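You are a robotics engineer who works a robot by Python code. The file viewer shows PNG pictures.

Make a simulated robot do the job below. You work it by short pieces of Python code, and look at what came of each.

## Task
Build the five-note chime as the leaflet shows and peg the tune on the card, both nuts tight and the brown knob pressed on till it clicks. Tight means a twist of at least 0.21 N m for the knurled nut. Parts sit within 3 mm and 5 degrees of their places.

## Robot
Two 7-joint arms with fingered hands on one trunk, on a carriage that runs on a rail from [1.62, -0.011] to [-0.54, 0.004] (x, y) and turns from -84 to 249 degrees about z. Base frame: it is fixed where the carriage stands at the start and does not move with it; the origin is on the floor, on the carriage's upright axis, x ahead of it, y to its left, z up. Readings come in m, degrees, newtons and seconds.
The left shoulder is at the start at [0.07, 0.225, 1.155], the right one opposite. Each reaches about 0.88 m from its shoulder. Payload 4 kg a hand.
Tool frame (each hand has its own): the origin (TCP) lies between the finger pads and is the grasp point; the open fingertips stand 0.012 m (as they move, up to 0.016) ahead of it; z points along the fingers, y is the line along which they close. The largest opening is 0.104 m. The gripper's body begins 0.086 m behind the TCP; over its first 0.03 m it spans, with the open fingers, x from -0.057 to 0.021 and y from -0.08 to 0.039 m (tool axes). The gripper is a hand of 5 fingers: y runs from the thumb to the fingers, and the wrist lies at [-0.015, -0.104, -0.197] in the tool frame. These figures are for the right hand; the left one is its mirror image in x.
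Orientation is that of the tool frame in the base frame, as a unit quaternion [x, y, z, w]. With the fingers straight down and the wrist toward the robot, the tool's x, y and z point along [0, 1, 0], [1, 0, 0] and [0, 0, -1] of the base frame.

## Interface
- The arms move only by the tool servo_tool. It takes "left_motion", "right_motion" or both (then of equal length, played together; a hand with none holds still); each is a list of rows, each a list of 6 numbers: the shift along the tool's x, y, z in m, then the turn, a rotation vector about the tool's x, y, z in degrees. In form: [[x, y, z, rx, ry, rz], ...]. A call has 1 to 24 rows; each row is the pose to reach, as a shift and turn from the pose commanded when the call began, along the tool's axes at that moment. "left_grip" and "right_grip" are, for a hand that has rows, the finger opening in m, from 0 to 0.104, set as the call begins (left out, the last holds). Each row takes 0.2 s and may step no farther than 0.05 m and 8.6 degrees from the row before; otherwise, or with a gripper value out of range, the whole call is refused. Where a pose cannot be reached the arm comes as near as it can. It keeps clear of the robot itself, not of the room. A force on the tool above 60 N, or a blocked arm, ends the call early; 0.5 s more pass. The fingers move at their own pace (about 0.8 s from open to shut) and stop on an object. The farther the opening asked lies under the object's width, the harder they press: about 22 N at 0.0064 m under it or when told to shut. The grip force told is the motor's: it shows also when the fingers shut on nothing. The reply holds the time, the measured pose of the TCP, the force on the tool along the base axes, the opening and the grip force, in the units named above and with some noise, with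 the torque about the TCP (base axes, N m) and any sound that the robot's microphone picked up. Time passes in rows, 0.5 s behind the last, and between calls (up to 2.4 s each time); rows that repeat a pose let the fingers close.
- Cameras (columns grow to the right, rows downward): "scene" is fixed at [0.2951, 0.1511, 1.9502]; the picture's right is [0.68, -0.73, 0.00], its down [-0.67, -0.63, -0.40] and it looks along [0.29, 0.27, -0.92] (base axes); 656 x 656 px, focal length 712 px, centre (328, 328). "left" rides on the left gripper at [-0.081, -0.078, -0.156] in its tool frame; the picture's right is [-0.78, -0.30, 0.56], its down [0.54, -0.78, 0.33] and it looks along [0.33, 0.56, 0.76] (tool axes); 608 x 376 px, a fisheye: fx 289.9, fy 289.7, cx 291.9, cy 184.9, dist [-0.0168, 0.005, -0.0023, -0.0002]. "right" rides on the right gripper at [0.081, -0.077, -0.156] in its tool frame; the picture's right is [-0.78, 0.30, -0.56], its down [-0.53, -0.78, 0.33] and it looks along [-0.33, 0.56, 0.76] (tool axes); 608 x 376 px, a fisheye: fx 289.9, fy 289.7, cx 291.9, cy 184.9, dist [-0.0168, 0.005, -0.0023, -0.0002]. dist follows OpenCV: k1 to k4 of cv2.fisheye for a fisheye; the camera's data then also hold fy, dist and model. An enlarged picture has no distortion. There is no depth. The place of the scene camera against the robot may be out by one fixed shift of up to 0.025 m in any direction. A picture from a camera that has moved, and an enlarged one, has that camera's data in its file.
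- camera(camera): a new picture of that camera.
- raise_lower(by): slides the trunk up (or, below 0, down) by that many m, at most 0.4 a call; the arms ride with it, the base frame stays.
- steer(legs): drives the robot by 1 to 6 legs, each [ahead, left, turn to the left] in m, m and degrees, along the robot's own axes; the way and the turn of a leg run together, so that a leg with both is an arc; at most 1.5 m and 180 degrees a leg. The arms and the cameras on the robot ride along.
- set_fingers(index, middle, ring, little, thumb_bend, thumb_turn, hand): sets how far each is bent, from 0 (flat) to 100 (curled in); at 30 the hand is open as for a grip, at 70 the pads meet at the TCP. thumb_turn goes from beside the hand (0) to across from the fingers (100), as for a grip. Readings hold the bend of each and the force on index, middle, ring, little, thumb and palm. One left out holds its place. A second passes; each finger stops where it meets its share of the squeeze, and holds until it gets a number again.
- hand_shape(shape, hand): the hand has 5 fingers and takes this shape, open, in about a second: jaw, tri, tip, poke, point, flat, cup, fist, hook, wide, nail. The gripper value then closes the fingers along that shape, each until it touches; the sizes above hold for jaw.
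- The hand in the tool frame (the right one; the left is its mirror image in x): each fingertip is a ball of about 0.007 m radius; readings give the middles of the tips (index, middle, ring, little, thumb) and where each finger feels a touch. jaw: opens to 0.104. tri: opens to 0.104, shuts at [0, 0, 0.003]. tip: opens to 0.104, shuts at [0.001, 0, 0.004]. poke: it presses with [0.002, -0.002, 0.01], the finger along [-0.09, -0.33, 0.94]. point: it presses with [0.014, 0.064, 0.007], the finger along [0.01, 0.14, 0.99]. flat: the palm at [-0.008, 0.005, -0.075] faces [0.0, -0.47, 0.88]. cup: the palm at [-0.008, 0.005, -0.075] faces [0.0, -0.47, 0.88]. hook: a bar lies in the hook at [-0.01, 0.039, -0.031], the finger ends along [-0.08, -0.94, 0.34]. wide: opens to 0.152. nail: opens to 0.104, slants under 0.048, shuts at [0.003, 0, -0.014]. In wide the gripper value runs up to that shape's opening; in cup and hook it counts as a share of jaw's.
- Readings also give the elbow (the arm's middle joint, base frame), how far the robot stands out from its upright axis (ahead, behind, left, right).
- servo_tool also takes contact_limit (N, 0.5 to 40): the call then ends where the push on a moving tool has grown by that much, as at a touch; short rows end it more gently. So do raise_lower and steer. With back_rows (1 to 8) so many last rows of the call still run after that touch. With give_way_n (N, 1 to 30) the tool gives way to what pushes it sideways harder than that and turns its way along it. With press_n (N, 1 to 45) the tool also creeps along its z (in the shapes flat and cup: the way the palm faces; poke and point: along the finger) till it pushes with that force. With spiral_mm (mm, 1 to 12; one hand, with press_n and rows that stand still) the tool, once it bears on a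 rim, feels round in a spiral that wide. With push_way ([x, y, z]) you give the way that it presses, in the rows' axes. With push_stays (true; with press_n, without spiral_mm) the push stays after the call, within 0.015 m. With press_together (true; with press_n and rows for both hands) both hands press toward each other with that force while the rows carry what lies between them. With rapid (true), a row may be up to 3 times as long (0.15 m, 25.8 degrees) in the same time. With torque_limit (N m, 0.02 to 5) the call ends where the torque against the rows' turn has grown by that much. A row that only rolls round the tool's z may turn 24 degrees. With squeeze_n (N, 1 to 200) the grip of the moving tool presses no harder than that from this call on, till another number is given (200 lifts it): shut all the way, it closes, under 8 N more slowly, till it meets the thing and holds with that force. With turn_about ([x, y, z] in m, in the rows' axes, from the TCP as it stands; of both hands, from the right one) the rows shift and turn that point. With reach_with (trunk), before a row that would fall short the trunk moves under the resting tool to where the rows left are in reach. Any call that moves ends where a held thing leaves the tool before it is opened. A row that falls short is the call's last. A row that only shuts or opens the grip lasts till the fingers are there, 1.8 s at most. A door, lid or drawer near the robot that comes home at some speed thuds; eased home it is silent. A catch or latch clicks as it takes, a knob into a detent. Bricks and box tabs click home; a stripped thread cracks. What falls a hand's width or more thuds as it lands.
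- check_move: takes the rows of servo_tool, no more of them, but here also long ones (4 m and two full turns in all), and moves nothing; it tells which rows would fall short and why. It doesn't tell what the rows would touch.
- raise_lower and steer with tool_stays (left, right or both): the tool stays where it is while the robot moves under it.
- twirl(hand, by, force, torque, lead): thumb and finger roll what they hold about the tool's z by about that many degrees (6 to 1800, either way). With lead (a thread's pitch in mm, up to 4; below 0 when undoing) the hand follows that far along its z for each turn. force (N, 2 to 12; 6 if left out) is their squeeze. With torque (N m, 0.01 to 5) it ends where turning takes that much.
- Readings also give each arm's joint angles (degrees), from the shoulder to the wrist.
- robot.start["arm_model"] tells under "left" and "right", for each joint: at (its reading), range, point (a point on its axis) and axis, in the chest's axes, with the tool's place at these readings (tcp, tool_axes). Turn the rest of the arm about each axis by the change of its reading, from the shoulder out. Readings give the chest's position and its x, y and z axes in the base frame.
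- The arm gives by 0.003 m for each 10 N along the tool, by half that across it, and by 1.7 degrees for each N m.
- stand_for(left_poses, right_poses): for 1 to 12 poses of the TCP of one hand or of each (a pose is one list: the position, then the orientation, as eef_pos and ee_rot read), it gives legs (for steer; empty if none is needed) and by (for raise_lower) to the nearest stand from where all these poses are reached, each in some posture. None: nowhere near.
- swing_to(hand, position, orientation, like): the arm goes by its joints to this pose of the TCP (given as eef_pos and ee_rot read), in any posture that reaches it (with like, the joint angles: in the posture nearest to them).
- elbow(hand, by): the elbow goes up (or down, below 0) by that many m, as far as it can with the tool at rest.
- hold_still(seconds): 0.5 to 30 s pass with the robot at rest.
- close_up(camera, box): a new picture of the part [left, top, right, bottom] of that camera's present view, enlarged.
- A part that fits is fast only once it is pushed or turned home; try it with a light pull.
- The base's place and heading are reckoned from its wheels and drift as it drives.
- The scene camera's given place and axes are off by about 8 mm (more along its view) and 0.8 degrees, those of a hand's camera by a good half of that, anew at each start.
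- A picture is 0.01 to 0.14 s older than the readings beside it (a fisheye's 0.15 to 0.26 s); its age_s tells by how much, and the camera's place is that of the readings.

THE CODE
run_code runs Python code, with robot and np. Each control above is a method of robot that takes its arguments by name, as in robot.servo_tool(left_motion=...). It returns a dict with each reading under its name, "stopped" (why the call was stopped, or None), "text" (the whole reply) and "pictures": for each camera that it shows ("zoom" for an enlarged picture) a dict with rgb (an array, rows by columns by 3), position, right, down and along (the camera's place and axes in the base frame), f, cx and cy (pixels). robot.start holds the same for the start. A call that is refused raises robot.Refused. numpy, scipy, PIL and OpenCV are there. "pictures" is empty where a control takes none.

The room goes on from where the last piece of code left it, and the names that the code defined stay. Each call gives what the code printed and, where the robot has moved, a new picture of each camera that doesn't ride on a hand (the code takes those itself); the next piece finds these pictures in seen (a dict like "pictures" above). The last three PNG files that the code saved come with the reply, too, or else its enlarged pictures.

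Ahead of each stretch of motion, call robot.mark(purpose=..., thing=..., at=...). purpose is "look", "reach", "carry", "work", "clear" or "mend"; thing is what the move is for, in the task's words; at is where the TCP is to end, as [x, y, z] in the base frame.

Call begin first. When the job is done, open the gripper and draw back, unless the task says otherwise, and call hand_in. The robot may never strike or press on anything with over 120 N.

Request:
begin()

```text
The code runs in /workdir/runs/start0.
time: 0.0
left_eef_pos: [0.3676, 0.3875, 1.1081]
left_ee_rot: [0.707, 0.707, 0.001, 0.0]
left_ft_force: [-0.7, -0.1, -0.7]
left_torque: [0.03, 0.05, 0.0]
left_opening: 0.1035
left_grasp_force: 0.1
left_shape: jaw
left_bend: [30.0, 30.0, 30.0, 30.0, 30.0, 97.0]
left_finger forces: [0.0, 0.1, 0.0, 0.1, 0.0, 0.1]
left_fingertips: [[-0.0056, 0.0577, 0.0033], [0.0116, 0.0591, 0.0039], [0.0279, 0.0591, 0.0002], [0.0429, 0.0566, -0.0188], [0.0006, -0.0584, 0.0025]]
left_joint angles: [18.4, 70.0, 31.0, 132.5, 83.0, -110.8, 32.6]
left_elbow: [0.1208, 0.5482, 1.0577]
right_eef_pos: [0.6076, 0.0013, 1.1384]
right_ee_rot: [0.707, 0.707, 0.0, 0.0]
right_ft_force: [0.1, 0.1, 0.3]
right_torque: [0.0, -0.02, -0.03]
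right_opening: 0.1037
right_grasp_force: 0.2
right_shape: jaw
right_bend: [30.0, 30.0, 30.0, 30.0, 30.0, 97.0]
right_finger forces: [0.0, 0.0, 0.0, 0.0, 0.0, 0.0]
right_fingertips: [[0.0058, 0.0583, 0.003], [-0.0115, 0.0586, 0.0036], [-0.0277, 0.0591, -0.0001], [-0.0427, 0.0571, -0.0188], [-0.0005, -0.059, 0.0016]]
right_joint angles: [80.3, 2.0, -42.1, 84.8, 31.9, -115.2, 47.2]
right_elbow: [0.4083, -0.2246, 1.1117]
trunk travel left (down, up): [-0.65, 0.29]
robot x, y, heading: [0.0003, 0.0045, 0.1]
stands out: [1.841, 0.761, 0.624, 0.293]
chest position: [-0.0007, 0.0007, 1.1546]
chest axes: [[1.0, 0.0, 0.0], [0.0, 1.0, 0.0], [0.0, 0.0, 1.0]]
at 0 s; pictures: scene
```

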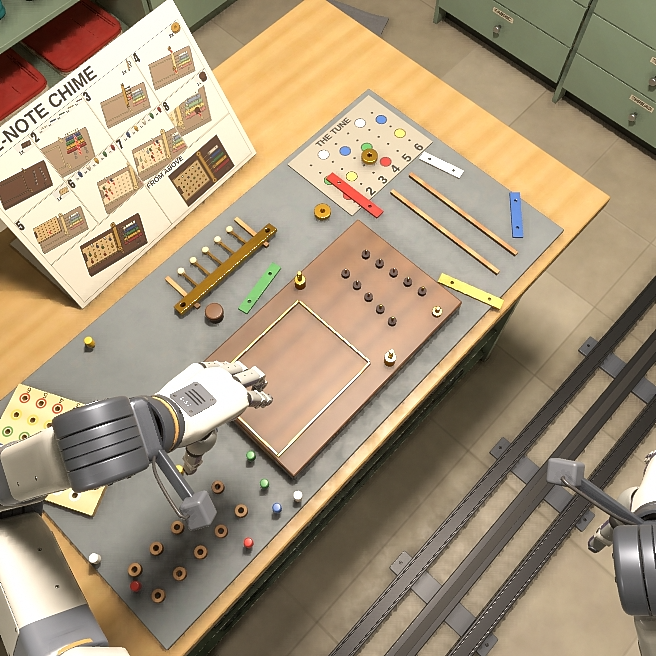

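```python
from PIL import Image
import json
print({k:(v if k not in('pictures','text') else None) for k,v in robot.start.items()})
p=robot.start['pictures']['scene']
print({k:v for k,v in p.items() if k!='rgb'})
def zoom(cam,box,name):
    r=robot.close_up(camera=cam,box=box)
    z=r['pictures']['zoom']
    Image.fromarray(z['rgb']).save(name+'.png')
    return z
z=zoom('scene',[0,0,260,310],'leaf')
print({k:v for k,v in z.items() if k!='rgb'}, z['rgb'].shape)
```

```text
{'stopped': None, 'text': None, 'time': 0.0, 'left_eef_pos': [0.3676, 0.3875, 1.1081], 'left_ee_rot': [0.707, 0.707, 0.001, 0.0], 'left_ft_force': [-0.7, -0.1, -0.7], 'left_torque': [0.03, 0.05, 0.0], 'left_opening': 0.1035, 'left_grasp_force': 0.1, 'left_shape': 'jaw', 'left_bend': [30.0, 30.0, 30.0, 30.0, 30.0, 97.0], 'left_finger forces': [0.0, 0.1, 0.0, 0.1, 0.0, 0.1], 'left_fingertips': [[-0.0056, 0.0577, 0.0033], [0.0116, 0.0591, 0.0039], [0.0279, 0.0591, 0.0002], [0.0429, 0.0566, -0.0188], [0.0006, -0.0584, 0.0025]], 'left_joint angles': [18.4, 70.0, 31.0, 132.5, 83.0, -110.8, 32.6], 'left_elbow': [0.1208, 0.5482, 1.0577], 'right_eef_pos': [0.6076, 0.0013, 1.1384], 'right_ee_rot': [0.707, 0.707, 0.0, 0.0], 'right_ft_force': [0.1, 0.1, 0.3], 'right_torque': [0.0, -0.02, -0.03], 'right_opening': 0.1037, 'right_grasp_force': 0.2, 'right_shape': 'jaw', 'right_bend': [30.0, 30.0, 30.0, 30.0, 30.0, 97.0], 'right_finger forces': [0.0, 0.0, 0.0, 0.0, 0.0, 0.0], 'right_fingertips': [[0.0058, 0.0583, 0.003], [-0.0115, 0.0586, 0.0036], [-0.0277, 0.0591, -0.0001], [-0.0427, 0.0571, -0.0188], [-0.0005, -0.059, 0.0016]], 'right_joint angles': [80.3, 2.0, -42.1, 84.8, 31.9, -115.2, 47.2], 'right_elbow': [0.4083, -0.2246, 1.1117], 'trunk travel left (down, up)': [-0.65, 0.29], 'robot x, y, heading': [0.0003, 0.0045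, 0.1], 'stands out': [1.841, 0.761, 0.624, 0.293], 'chest position': [-0.0007, 0.0007, 1.1546], 'chest axes': [[1.0, 0.0, 0.0], [0.0, 1.0, 0.0], [0.0, 0.0, 1.0]], 'pictures': None, 'arm_model': {'left': {'at': [18.36, 69.96, 30.96, 132.45, 82.95, -110.76, 32.62], 'range': [[-66.0, 170.0], [-23.0, 147.0], [-147.0, 147.0], [2.0, 144.0], [-164.0, 164.0], [-115.0, 115.0], [-172.0, 172.0]], 'point': [[0.07, 0.155, 0.0], [0.07, 0.225, 0.0], [0.081, 0.3208, -0.0332], [0.1199, 0.5479, -0.096], [0.173, 0.5126, -0.0134], [0.2633, 0.4029, 0.1514], [0.2964, 0.4028, 0.1075]], 'axis': [[0.0, -1.0, 0.0], [0.9491, 0.0, 0.315], [-0.1079, -0.9395, 0.3252], [0.7421, -0.2938, -0.6025], [-0.4153, 0.504, -0.7573], [-0.4312, -0.8421, -0.324], [-0.6019, 0.0009, 0.7986]], 'slides': [False, False, False, False, False, False, False], 'tcp': [0.3678, 0.3877, -0.0459], 'tool_axes': [[0.0008, 1.0, -0.0005], [1.0, -0.0008, 0.0001], [0.0001, -0.0005, -1.0]]}, 'right': {'at': [80.33, 2.03, -42.07, 84.84, 31.94, -115.17, 47.18], 'range': [[-66.0, 170.0], [-23.0, 147.0], [-147.0, 147.0], [2.0, 144.0], [-164.0, 164.0], [-115.0, 115.0], [-172.0, 172.0]], 'point': [[0.07, -0.155, 0.0], [0.07, -0.225, 0.0], [0.1705, -0.2286, -0.0171], [0.4079, -0.2236, -0.0425], [0.4514, -0.1576, 0.0255], [0.5028, -0.0132, 0.18], [0.5359, -0.0132, 0.136]], 'axis': [[0.0, -1.0, 0.0], [-0.1679, 0.0, -0.9858], [0.9852, -0.0354, -0.1678], [0.0866, -0.7418, 0.665], [0.236, 0.6638, 0.7097], [0.5855, -0.68, 0.4413], [0.6016, -0.0004, -0.7988]], 'slides': [False, False, False, False, False, False, False], 'tcp': [0.6072, 0.0018, -0.0173], 'tool_axes': [[0.0006, 1.0, 0.0], [1.0, -0.0006, -0.0003], [-0.0003, 0.0, -1.0]]}}}
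{'position': array([0.2951, 0.1511, 1.9502]), 'right': array([ 0.6823, -0.7311,  0.    ]), 'down': array([-0.6713, -0.6265, -0.3961]), 'along': array([ 0.2896,  0.2703, -0.9182]), 'f': 711.7, 'cx': 328.0, 'cy': 328.0, 'age_s': 0.022}
{'position': array([0.2951, 0.1511, 1.9502]), 'right': array([ 0.6823, -0.7311,  0.    ]), 'down': array([-0.6713, -0.6265, -0.3961]), 'along': array([ 0.2896,  0.2703, -0.9182]), 'f': 1506.1, 'cx': 694.1, 'cy': 694.1, 'age_s': 0.022} (656, 656, 3)
at 0 s; pictures: leaf.png
```

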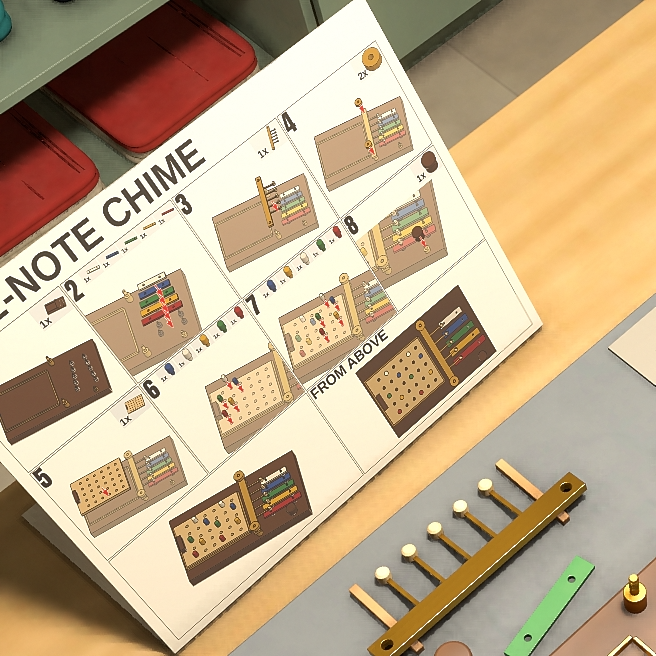

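```python
import cv2
def mosaic(cam,box,step=100,pad=5):
    # stitched 6x picture
    S=6
    x0,y0,x1,y1=box
    W=int((x1-x0)*S);H=int((y1-y0)*S)
    out=np.zeros((H,W,3),np.uint8)
    for y in range(y0,y1,step):
        for x in range(x0,x1,step):
            bx=min(max(x-pad,0),656-110); by=min(max(y-pad,0),656-110)
            z=robot.close_up(camera=cam,box=[bx,by,bx+110,by+110])['pictures']['zoom']
            s=z['f']/711.7
            # out px u -> scene px  (u+.5)/S+x0 ; zoom px = (scene-328)*s+cx
            M=np.array([[s/S,0,(x0+0.5/S-0.5-328)*s+z['cx']],[0,s/S,(y0+0.5/S-0.5-328)*s+z['cy']]])
            w=cv2.warpAffine(z['rgb'],M,(W,H),flags=cv2.WARP_INVERSE_MAP|cv2.INTER_CUBIC)
            a,b=(y-y0)*S,(x-x0)*S
            out[a:a+step*S,b:b+step*S]=w[a:a+step*S,b:b+step*S]
    return out
big=mosaic('scene',[0,0,656,656])
Image.fromarray(big).save('big0.jpg',quality=95)
np.save('big0.npy',big)
# rectify leaflet
s=1506.1/711.7
def z2b(u,v): return [((u-694.1)/s+328+.5)*6,((v-694.1)/s+328+.5)*6]
src=np.float32([z2b(367,18),z2b(530,322),z2b(178,638),z2b(-75,365)])
Image.fromarray(big[0:1900,0:1600]).resize((1200,1425)).save('leafbig.png')
```

```text
at 0 s; pictures: leafbig.png
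```

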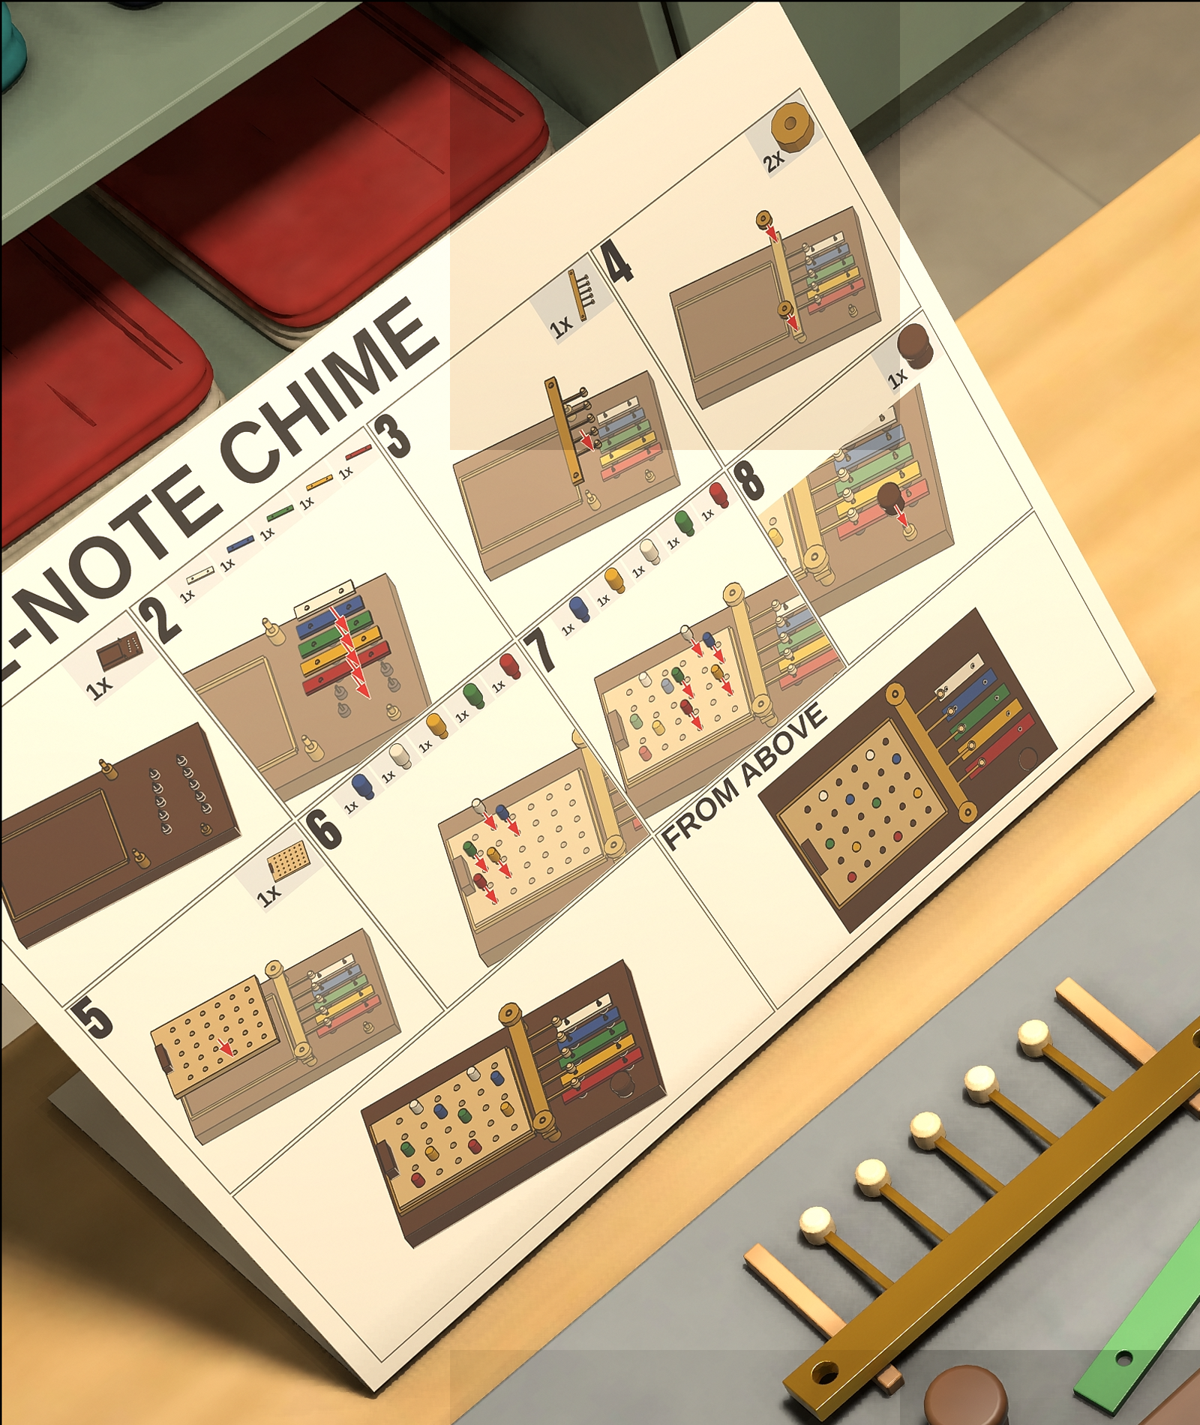

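```python
k=1600/1200
src=np.float32([[367,425],[800,90],[1134,692],[382,1361]])*k
# use panel-grid points: top of divider 2|3 ... use homography by 4 known grid corners
src=np.float32([[131,610],[800,90],[1033,511],[62+0,1008]])
src=np.float32([[131,610],[800,90],[1134,692],[382,1361]])
# grid: columns at 0,1,2,3,4 ; rows 0,1,2,3
src=np.float32([[131,610],[800,90],[1033,511],[445,1008]])*k
dst=np.float32([[500,100],[2000,100],[2000,900],[500,900]])
H=cv2.getPerspectiveTransform(src,dst)
L=cv2.warpPerspective(big,H,(2100,1400),flags=cv2.INTER_CUBIC)
Image.fromarray(L[50:950,0:1100]).save('L1.png')
Image.fromarray(L[50:950,950:2100]).save('L2.png')
Image.fromarray(cv2.resize(L[880:1400,100:2100],None,fx=1,fy=1)).save('L3.png')
```

```text
at 0 s; pictures: L1.png, L2.png, L3.png
```

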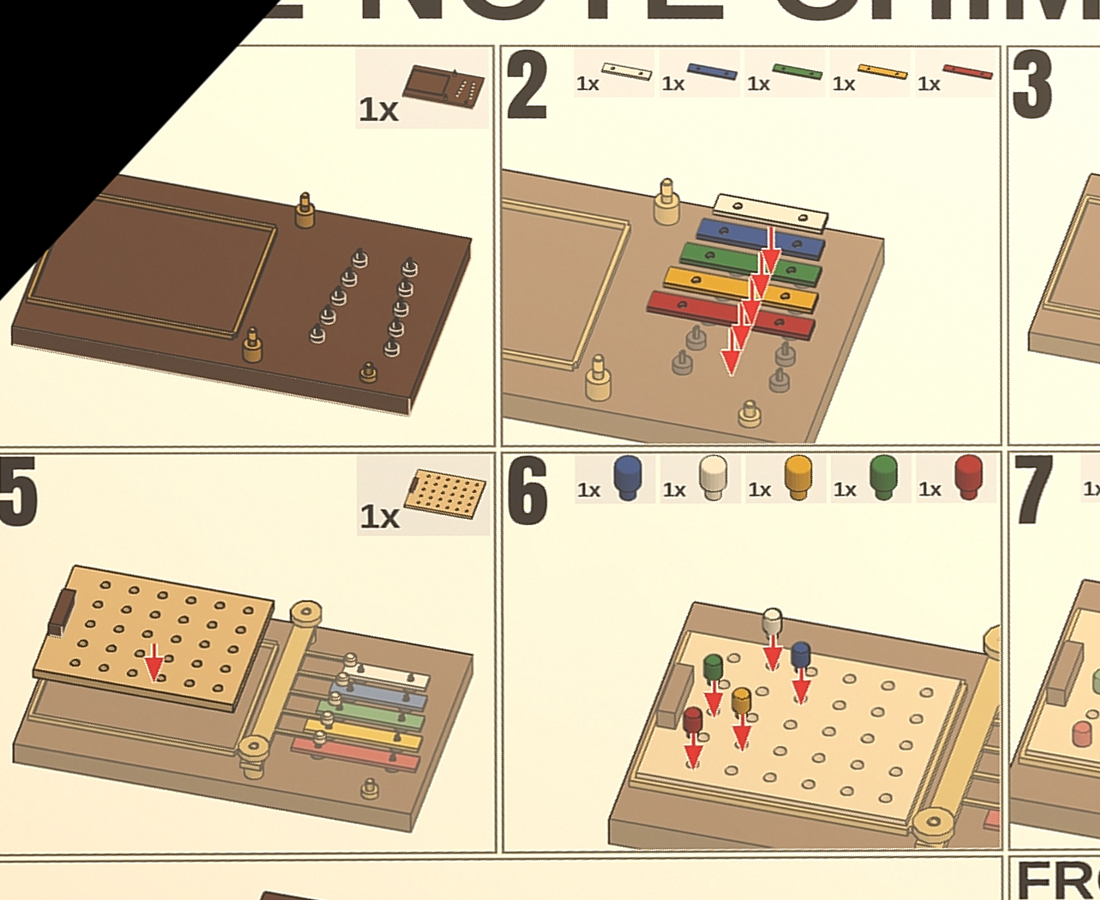

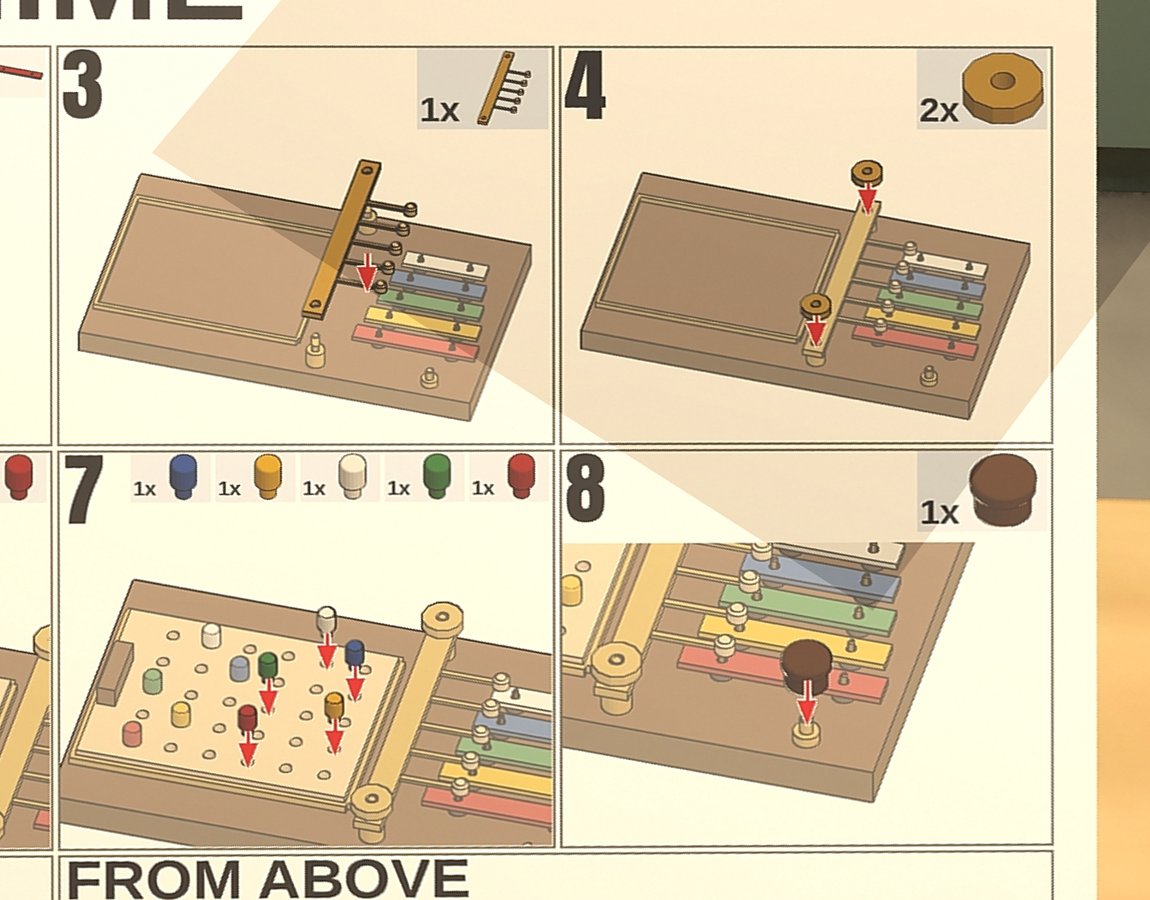

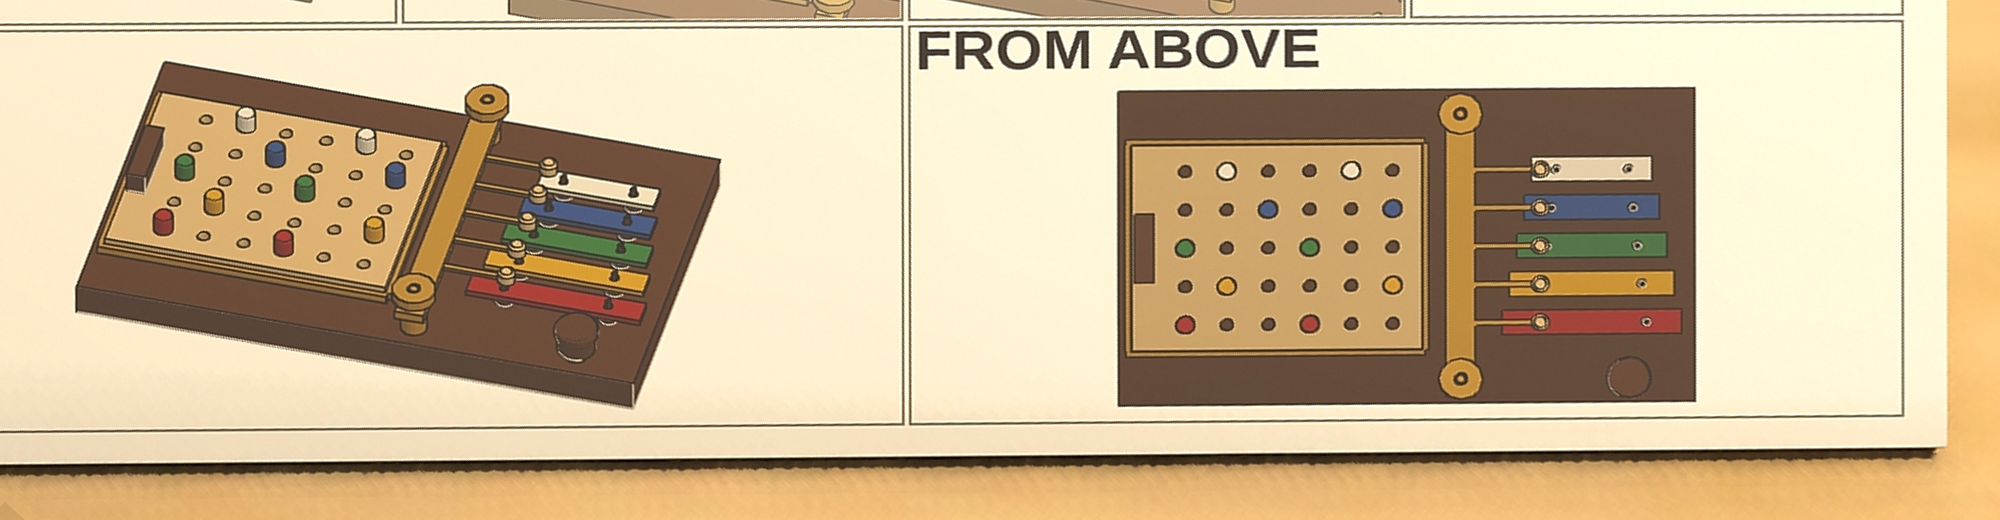

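```python
Image.fromarray(big[80*6:330*6,280*6:570*6]).save('A.png')
Image.fromarray(big[200*6:480*6,150*6:470*6]).resize((1600,1400)).save('B.png')
Image.fromarray(big[330*6:656*6,0*6:320*6]).resize((1600,1630)).save('C.png')
```

```text
at 0 s; pictures: A.png, B.png, C.png
```

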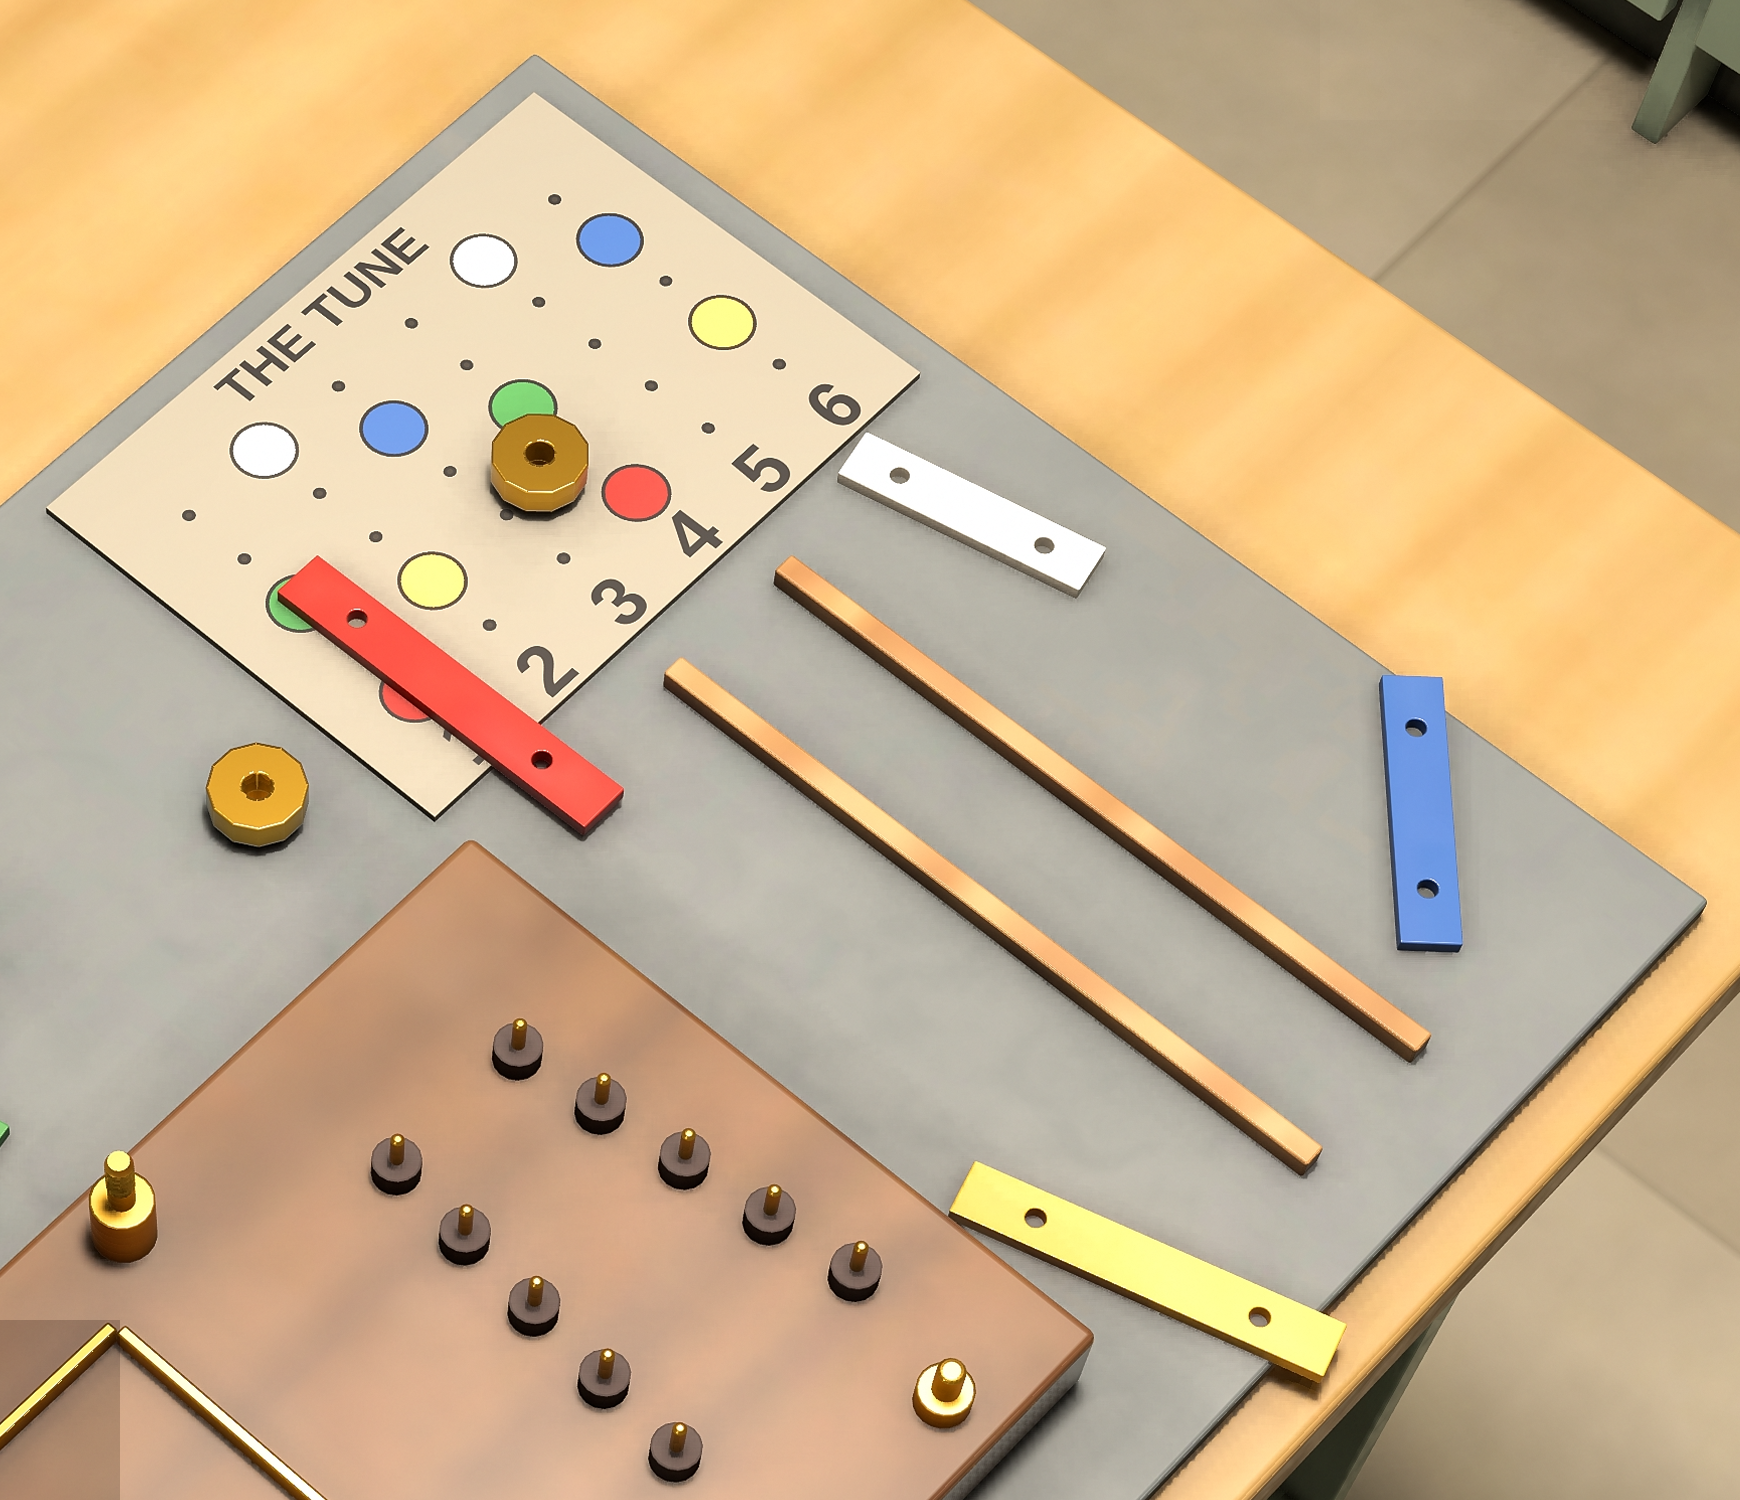

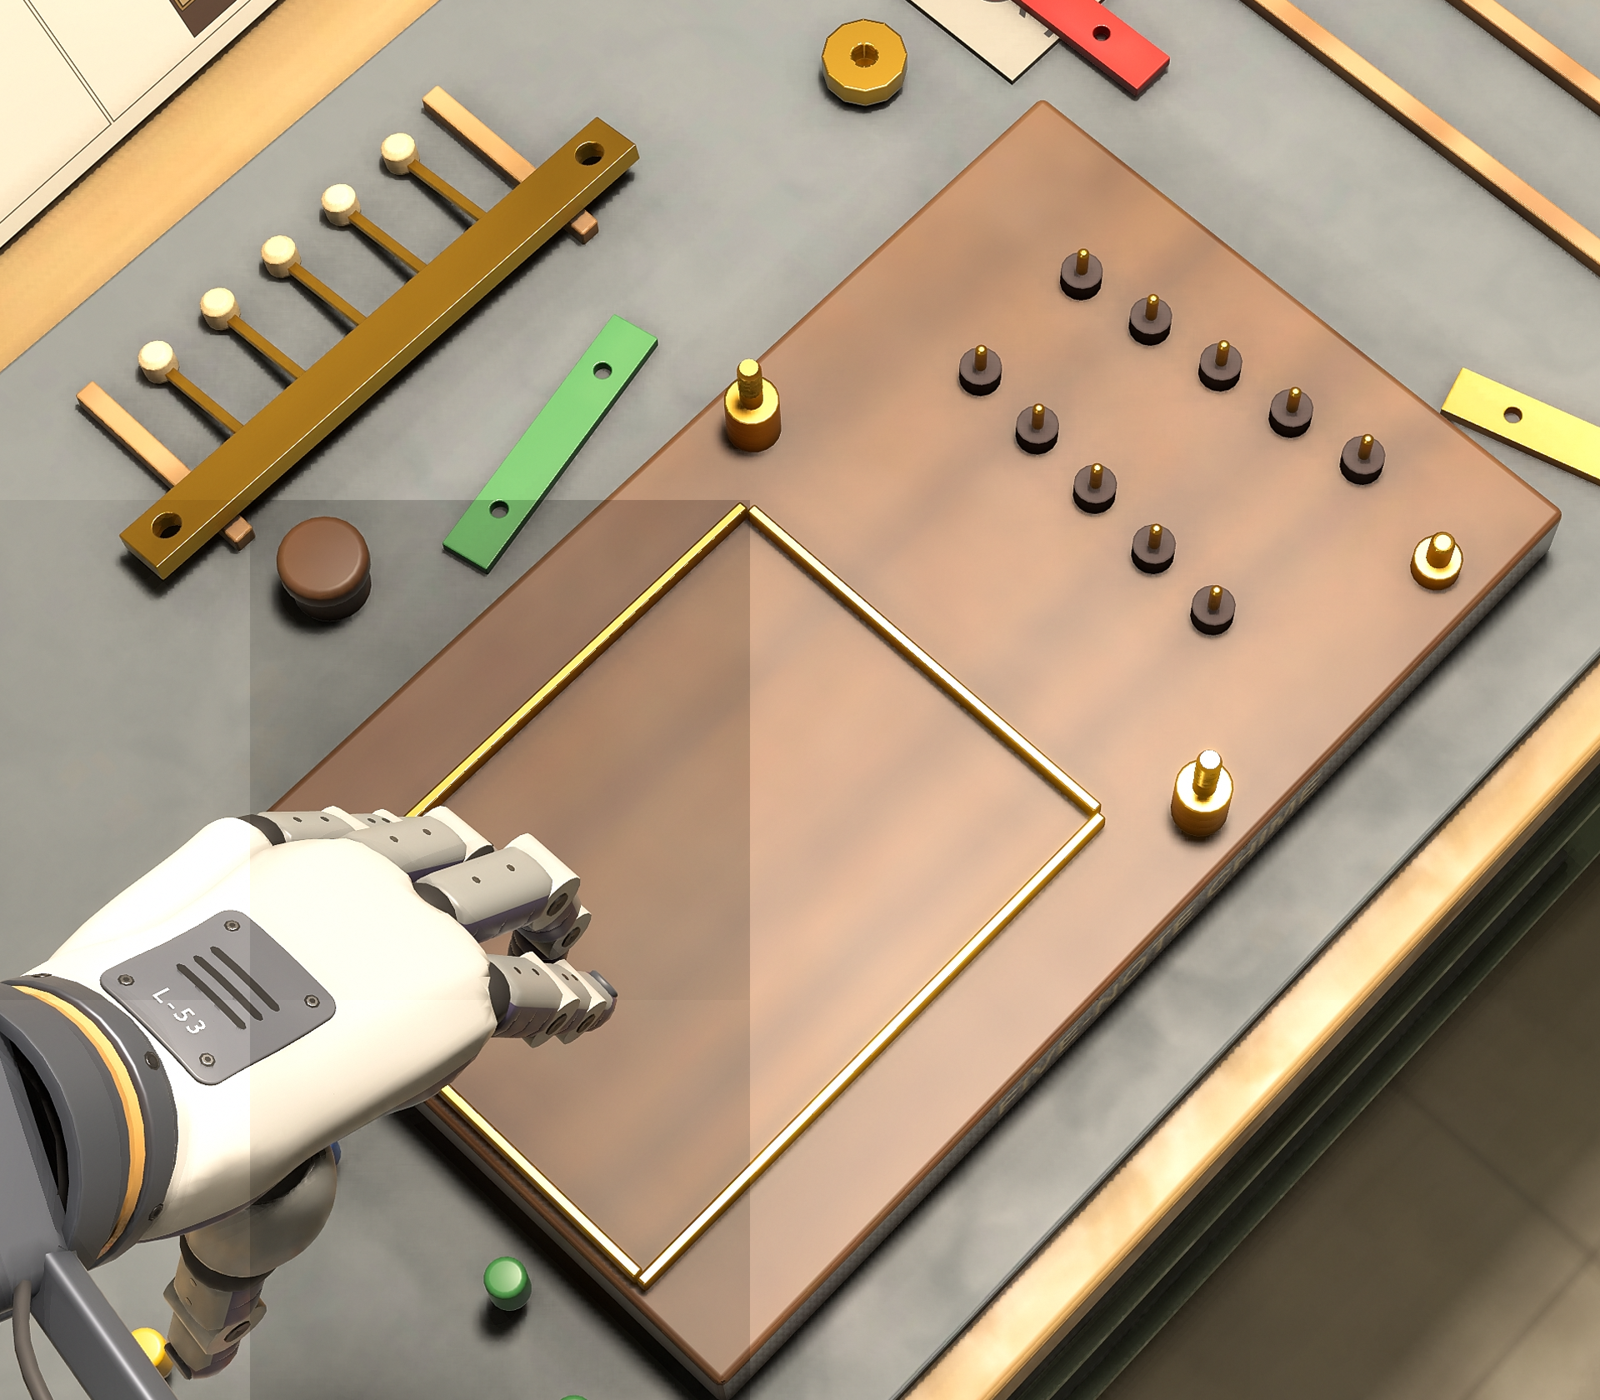

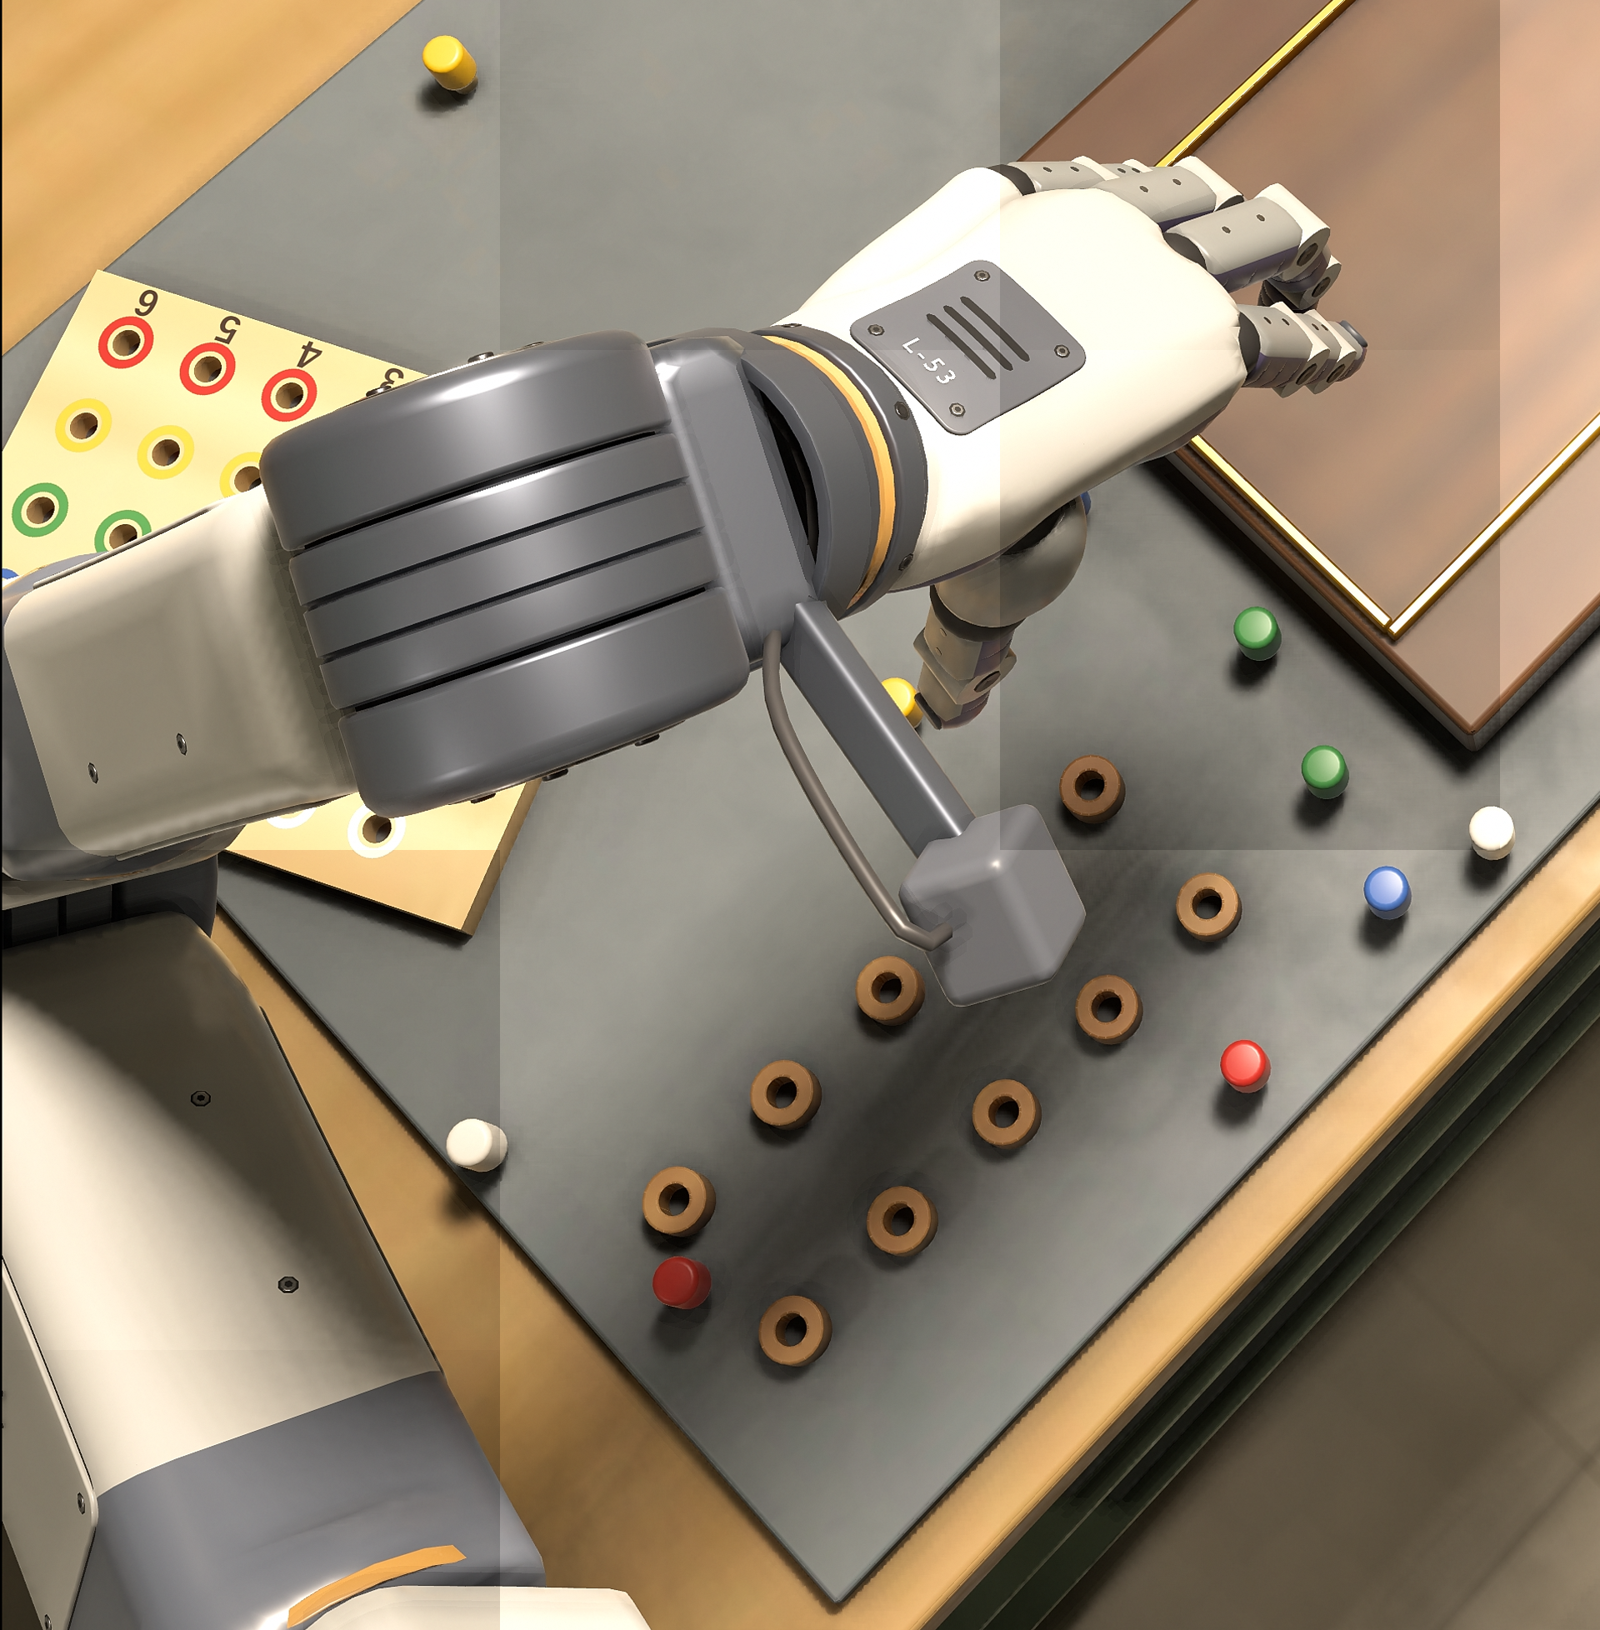

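```python
pl=robot.camera(camera='left')['pictures']['left']
pr=robot.camera(camera='right')['pictures']['right']
for p in (pl,pr): print({k:v for k,v in p.items() if k!='rgb'})
Image.fromarray(pl['rgb']).resize((1216,752),Image.LANCZOS).save('l.png')
Image.fromarray(pr['rgb']).resize((1216,752),Image.LANCZOS).save('r.png')
```

```text
{'position': array([0.292 , 0.306 , 1.2647]), 'right': array([-0.2966, -0.7758, -0.5569]), 'down': array([-0.7758,  0.5358, -0.3332]), 'along': array([ 0.5569,  0.3332, -0.7608]), 'f': 289.9, 'cx': 291.9, 'cy': 184.9, 'fy': 289.7, 'dist': array([-0.0168,  0.005 , -0.0023, -0.0002]), 'model': 'fisheye', 'age_s': 0.203}
{'position': array([0.531 , 0.0827, 1.2918]), 'right': array([ 0.2962, -0.7764,  0.5563]), 'down': array([-0.7774, -0.5344, -0.3318]), 'along': array([ 0.5549, -0.3342, -0.7618]), 'f': 289.9, 'cx': 291.9, 'cy': 184.9, 'fy': 289.7, 'dist': array([-0.0168,  0.005 , -0.0023, -0.0002]), 'model': 'fisheye', 'age_s': 0.155}
at 0 s; pictures: l.png, r.png
```

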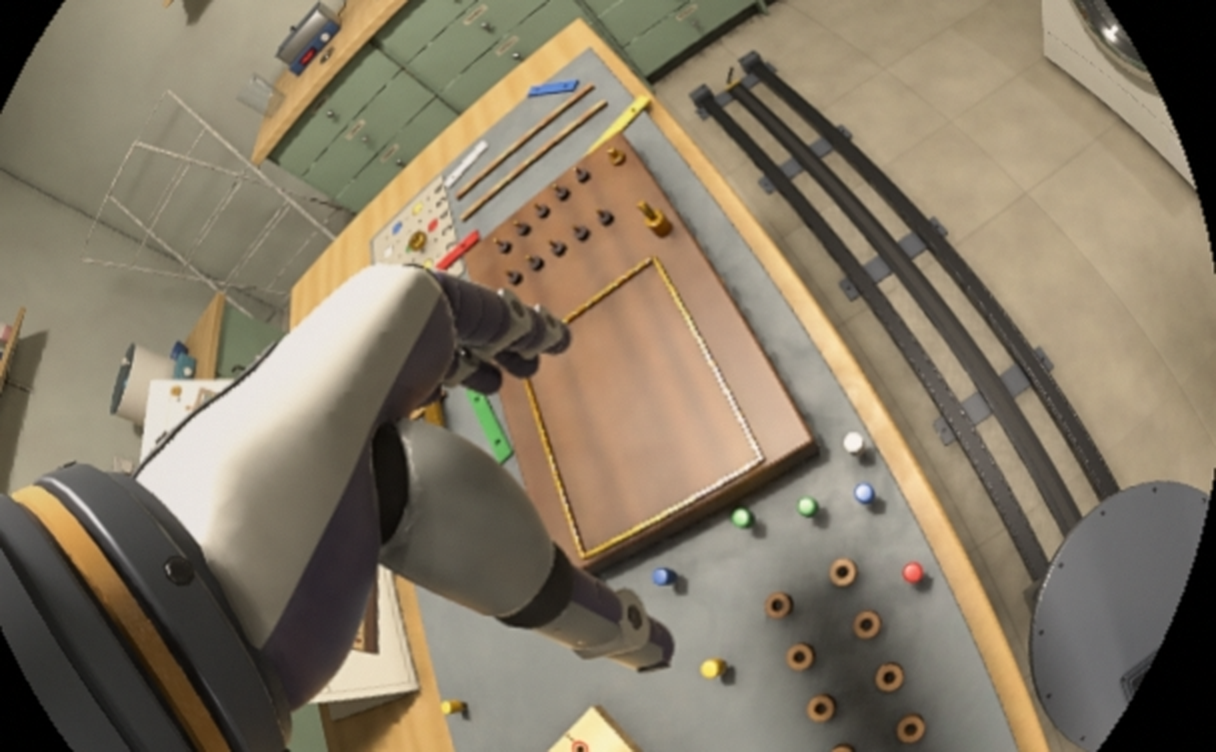

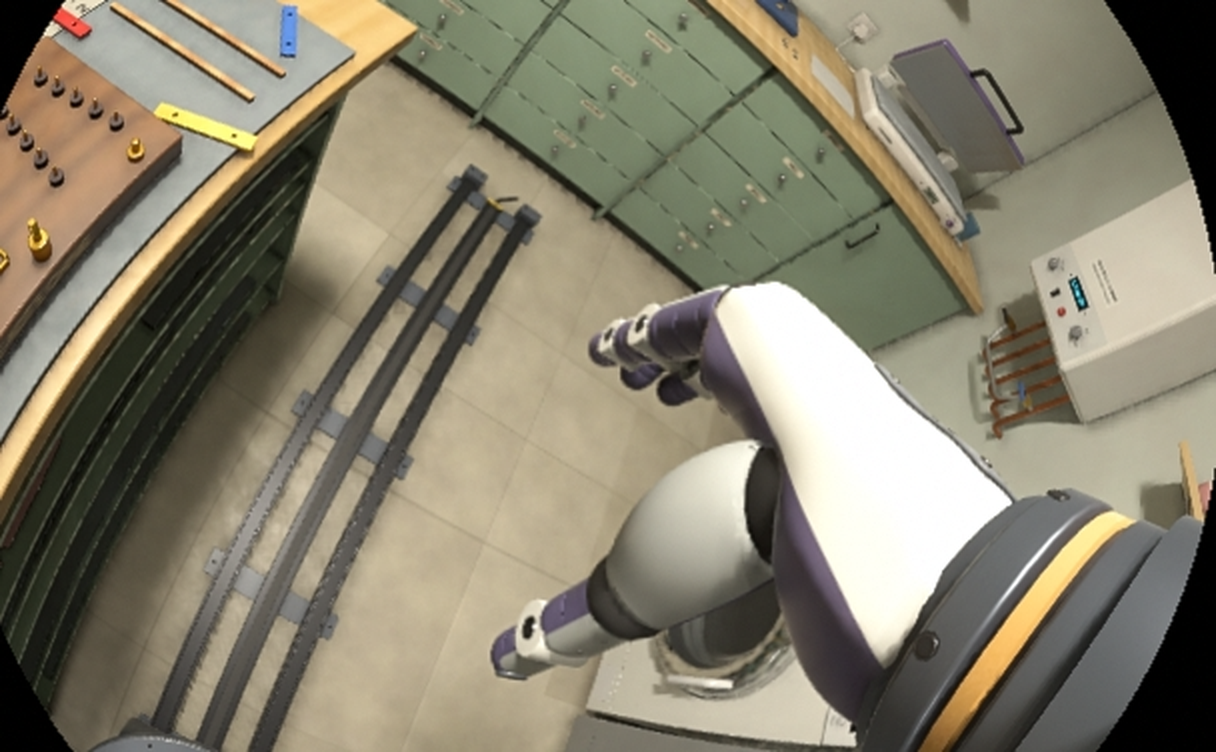

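```python
from scipy.spatial.transform import Rotation as Rot
import pickle
np.set_printoptions(precision=4,suppress=True,linewidth=160)
SC={k:v for k,v in robot.start['pictures']['scene'].items() if k!='rgb'}
def camR(p):
    M=np.array([p['right'],p['down'],p['along']],float).T
    u,s,vt=np.linalg.svd(M); return u@vt
def ray(p,u,v):
    x=(u-p['cx'])/p['f']; y=(v-p['cy'])/p.get('fy',p['f'])
    if p.get('model')=='fisheye':
        td=np.hypot(x,y); k=p['dist']; t=td
        for _ in range(10):
            t=td/(1+k[0]*t**2+k[1]*t**4+k[2]*t**6+k[3]*t**8)
        d=np.array([x/td*np.sin(t),y/td*np.sin(t),np.cos(t)])
    else:
        d=np.array([x,y,1.]); d/=np.linalg.norm(d)
    return np.array(p['position'],float),camR(p)@d
def proj(p,X):
    c=(np.asarray(X,float)-p['position'])@camR(p)
    if p.get('model')=='fisheye':
        r=np.hypot(c[...,0],c[...,1]); t=np.arctan2(r,c[...,2]); k=p['dist']
        td=t*(1+k[0]*t**2+k[1]*t**4+k[2]*t**6+k[3]*t**8)
        return np.stack([p['cx']+p['f']*td*c[...,0]/r,p['cy']+p['fy']*td*c[...,1]/r],-1)
    return np.stack([p['cx']+p['f']*c[...,0]/c[...,2],p['cy']+p['f']*c[...,1]/c[...,2]],-1)
def onz(p,u,v,z):
    o,d=ray(p,u,v); return o+d*(z-o[2])/d[2]
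def tri(rays):
    A=np.zeros((3,3));b=np.zeros(3)
    for o,d in rays:
        P=np.eye(3)-np.outer(d,d);A+=P;b+=P@o
    X=np.linalg.solve(A,b)
    return X,[np.linalg.norm(np.cross(X-o,d)) for o,d in rays]
zl1=zoom('left',[230,30,370,150],'zl1')
zl2=zoom('left',[270,190,480,376],'zl2')
zr1=zoom('right',[0,0,190,150],'zr1')
for p in (zl1,zl2,zr1): print({k:v for k,v in p.items() if k!='rgb'},p['rgb'].shape)
```

```text
{'position': array([0.292 , 0.306 , 1.2647]), 'right': array([-0.2966, -0.7758, -0.5569]), 'down': array([-0.7758,  0.5358, -0.3332]), 'along': array([ 0.5569,  0.3332, -0.7608]), 'f': 1102.3, 'cx': 266.8, 'cy': 709.0, 'age_s': 0.203} (608, 608, 3)
{'position': array([0.292 , 0.306 , 1.2647]), 'right': array([-0.2966, -0.7758, -0.5569]), 'down': array([-0.7758,  0.5358, -0.3332]), 'along': array([ 0.5569,  0.3332, -0.7608]), 'f': 582.3, 'cx': 52.2, 'cy': 16.2, 'age_s': 0.203} (608, 608, 3)
{'position': array([0.531 , 0.0827, 1.2918]), 'right': array([ 0.2962, -0.7764,  0.5563]), 'down': array([-0.7774, -0.5344, -0.3318]), 'along': array([ 0.5549, -0.3342, -0.7618]), 'f': 301.3, 'cx': 646.0, 'cy': 646.0, 'age_s': 0.155} (608, 608, 3)
at 0 s; pictures: zl1.png, zl2.png, zr1.png
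```

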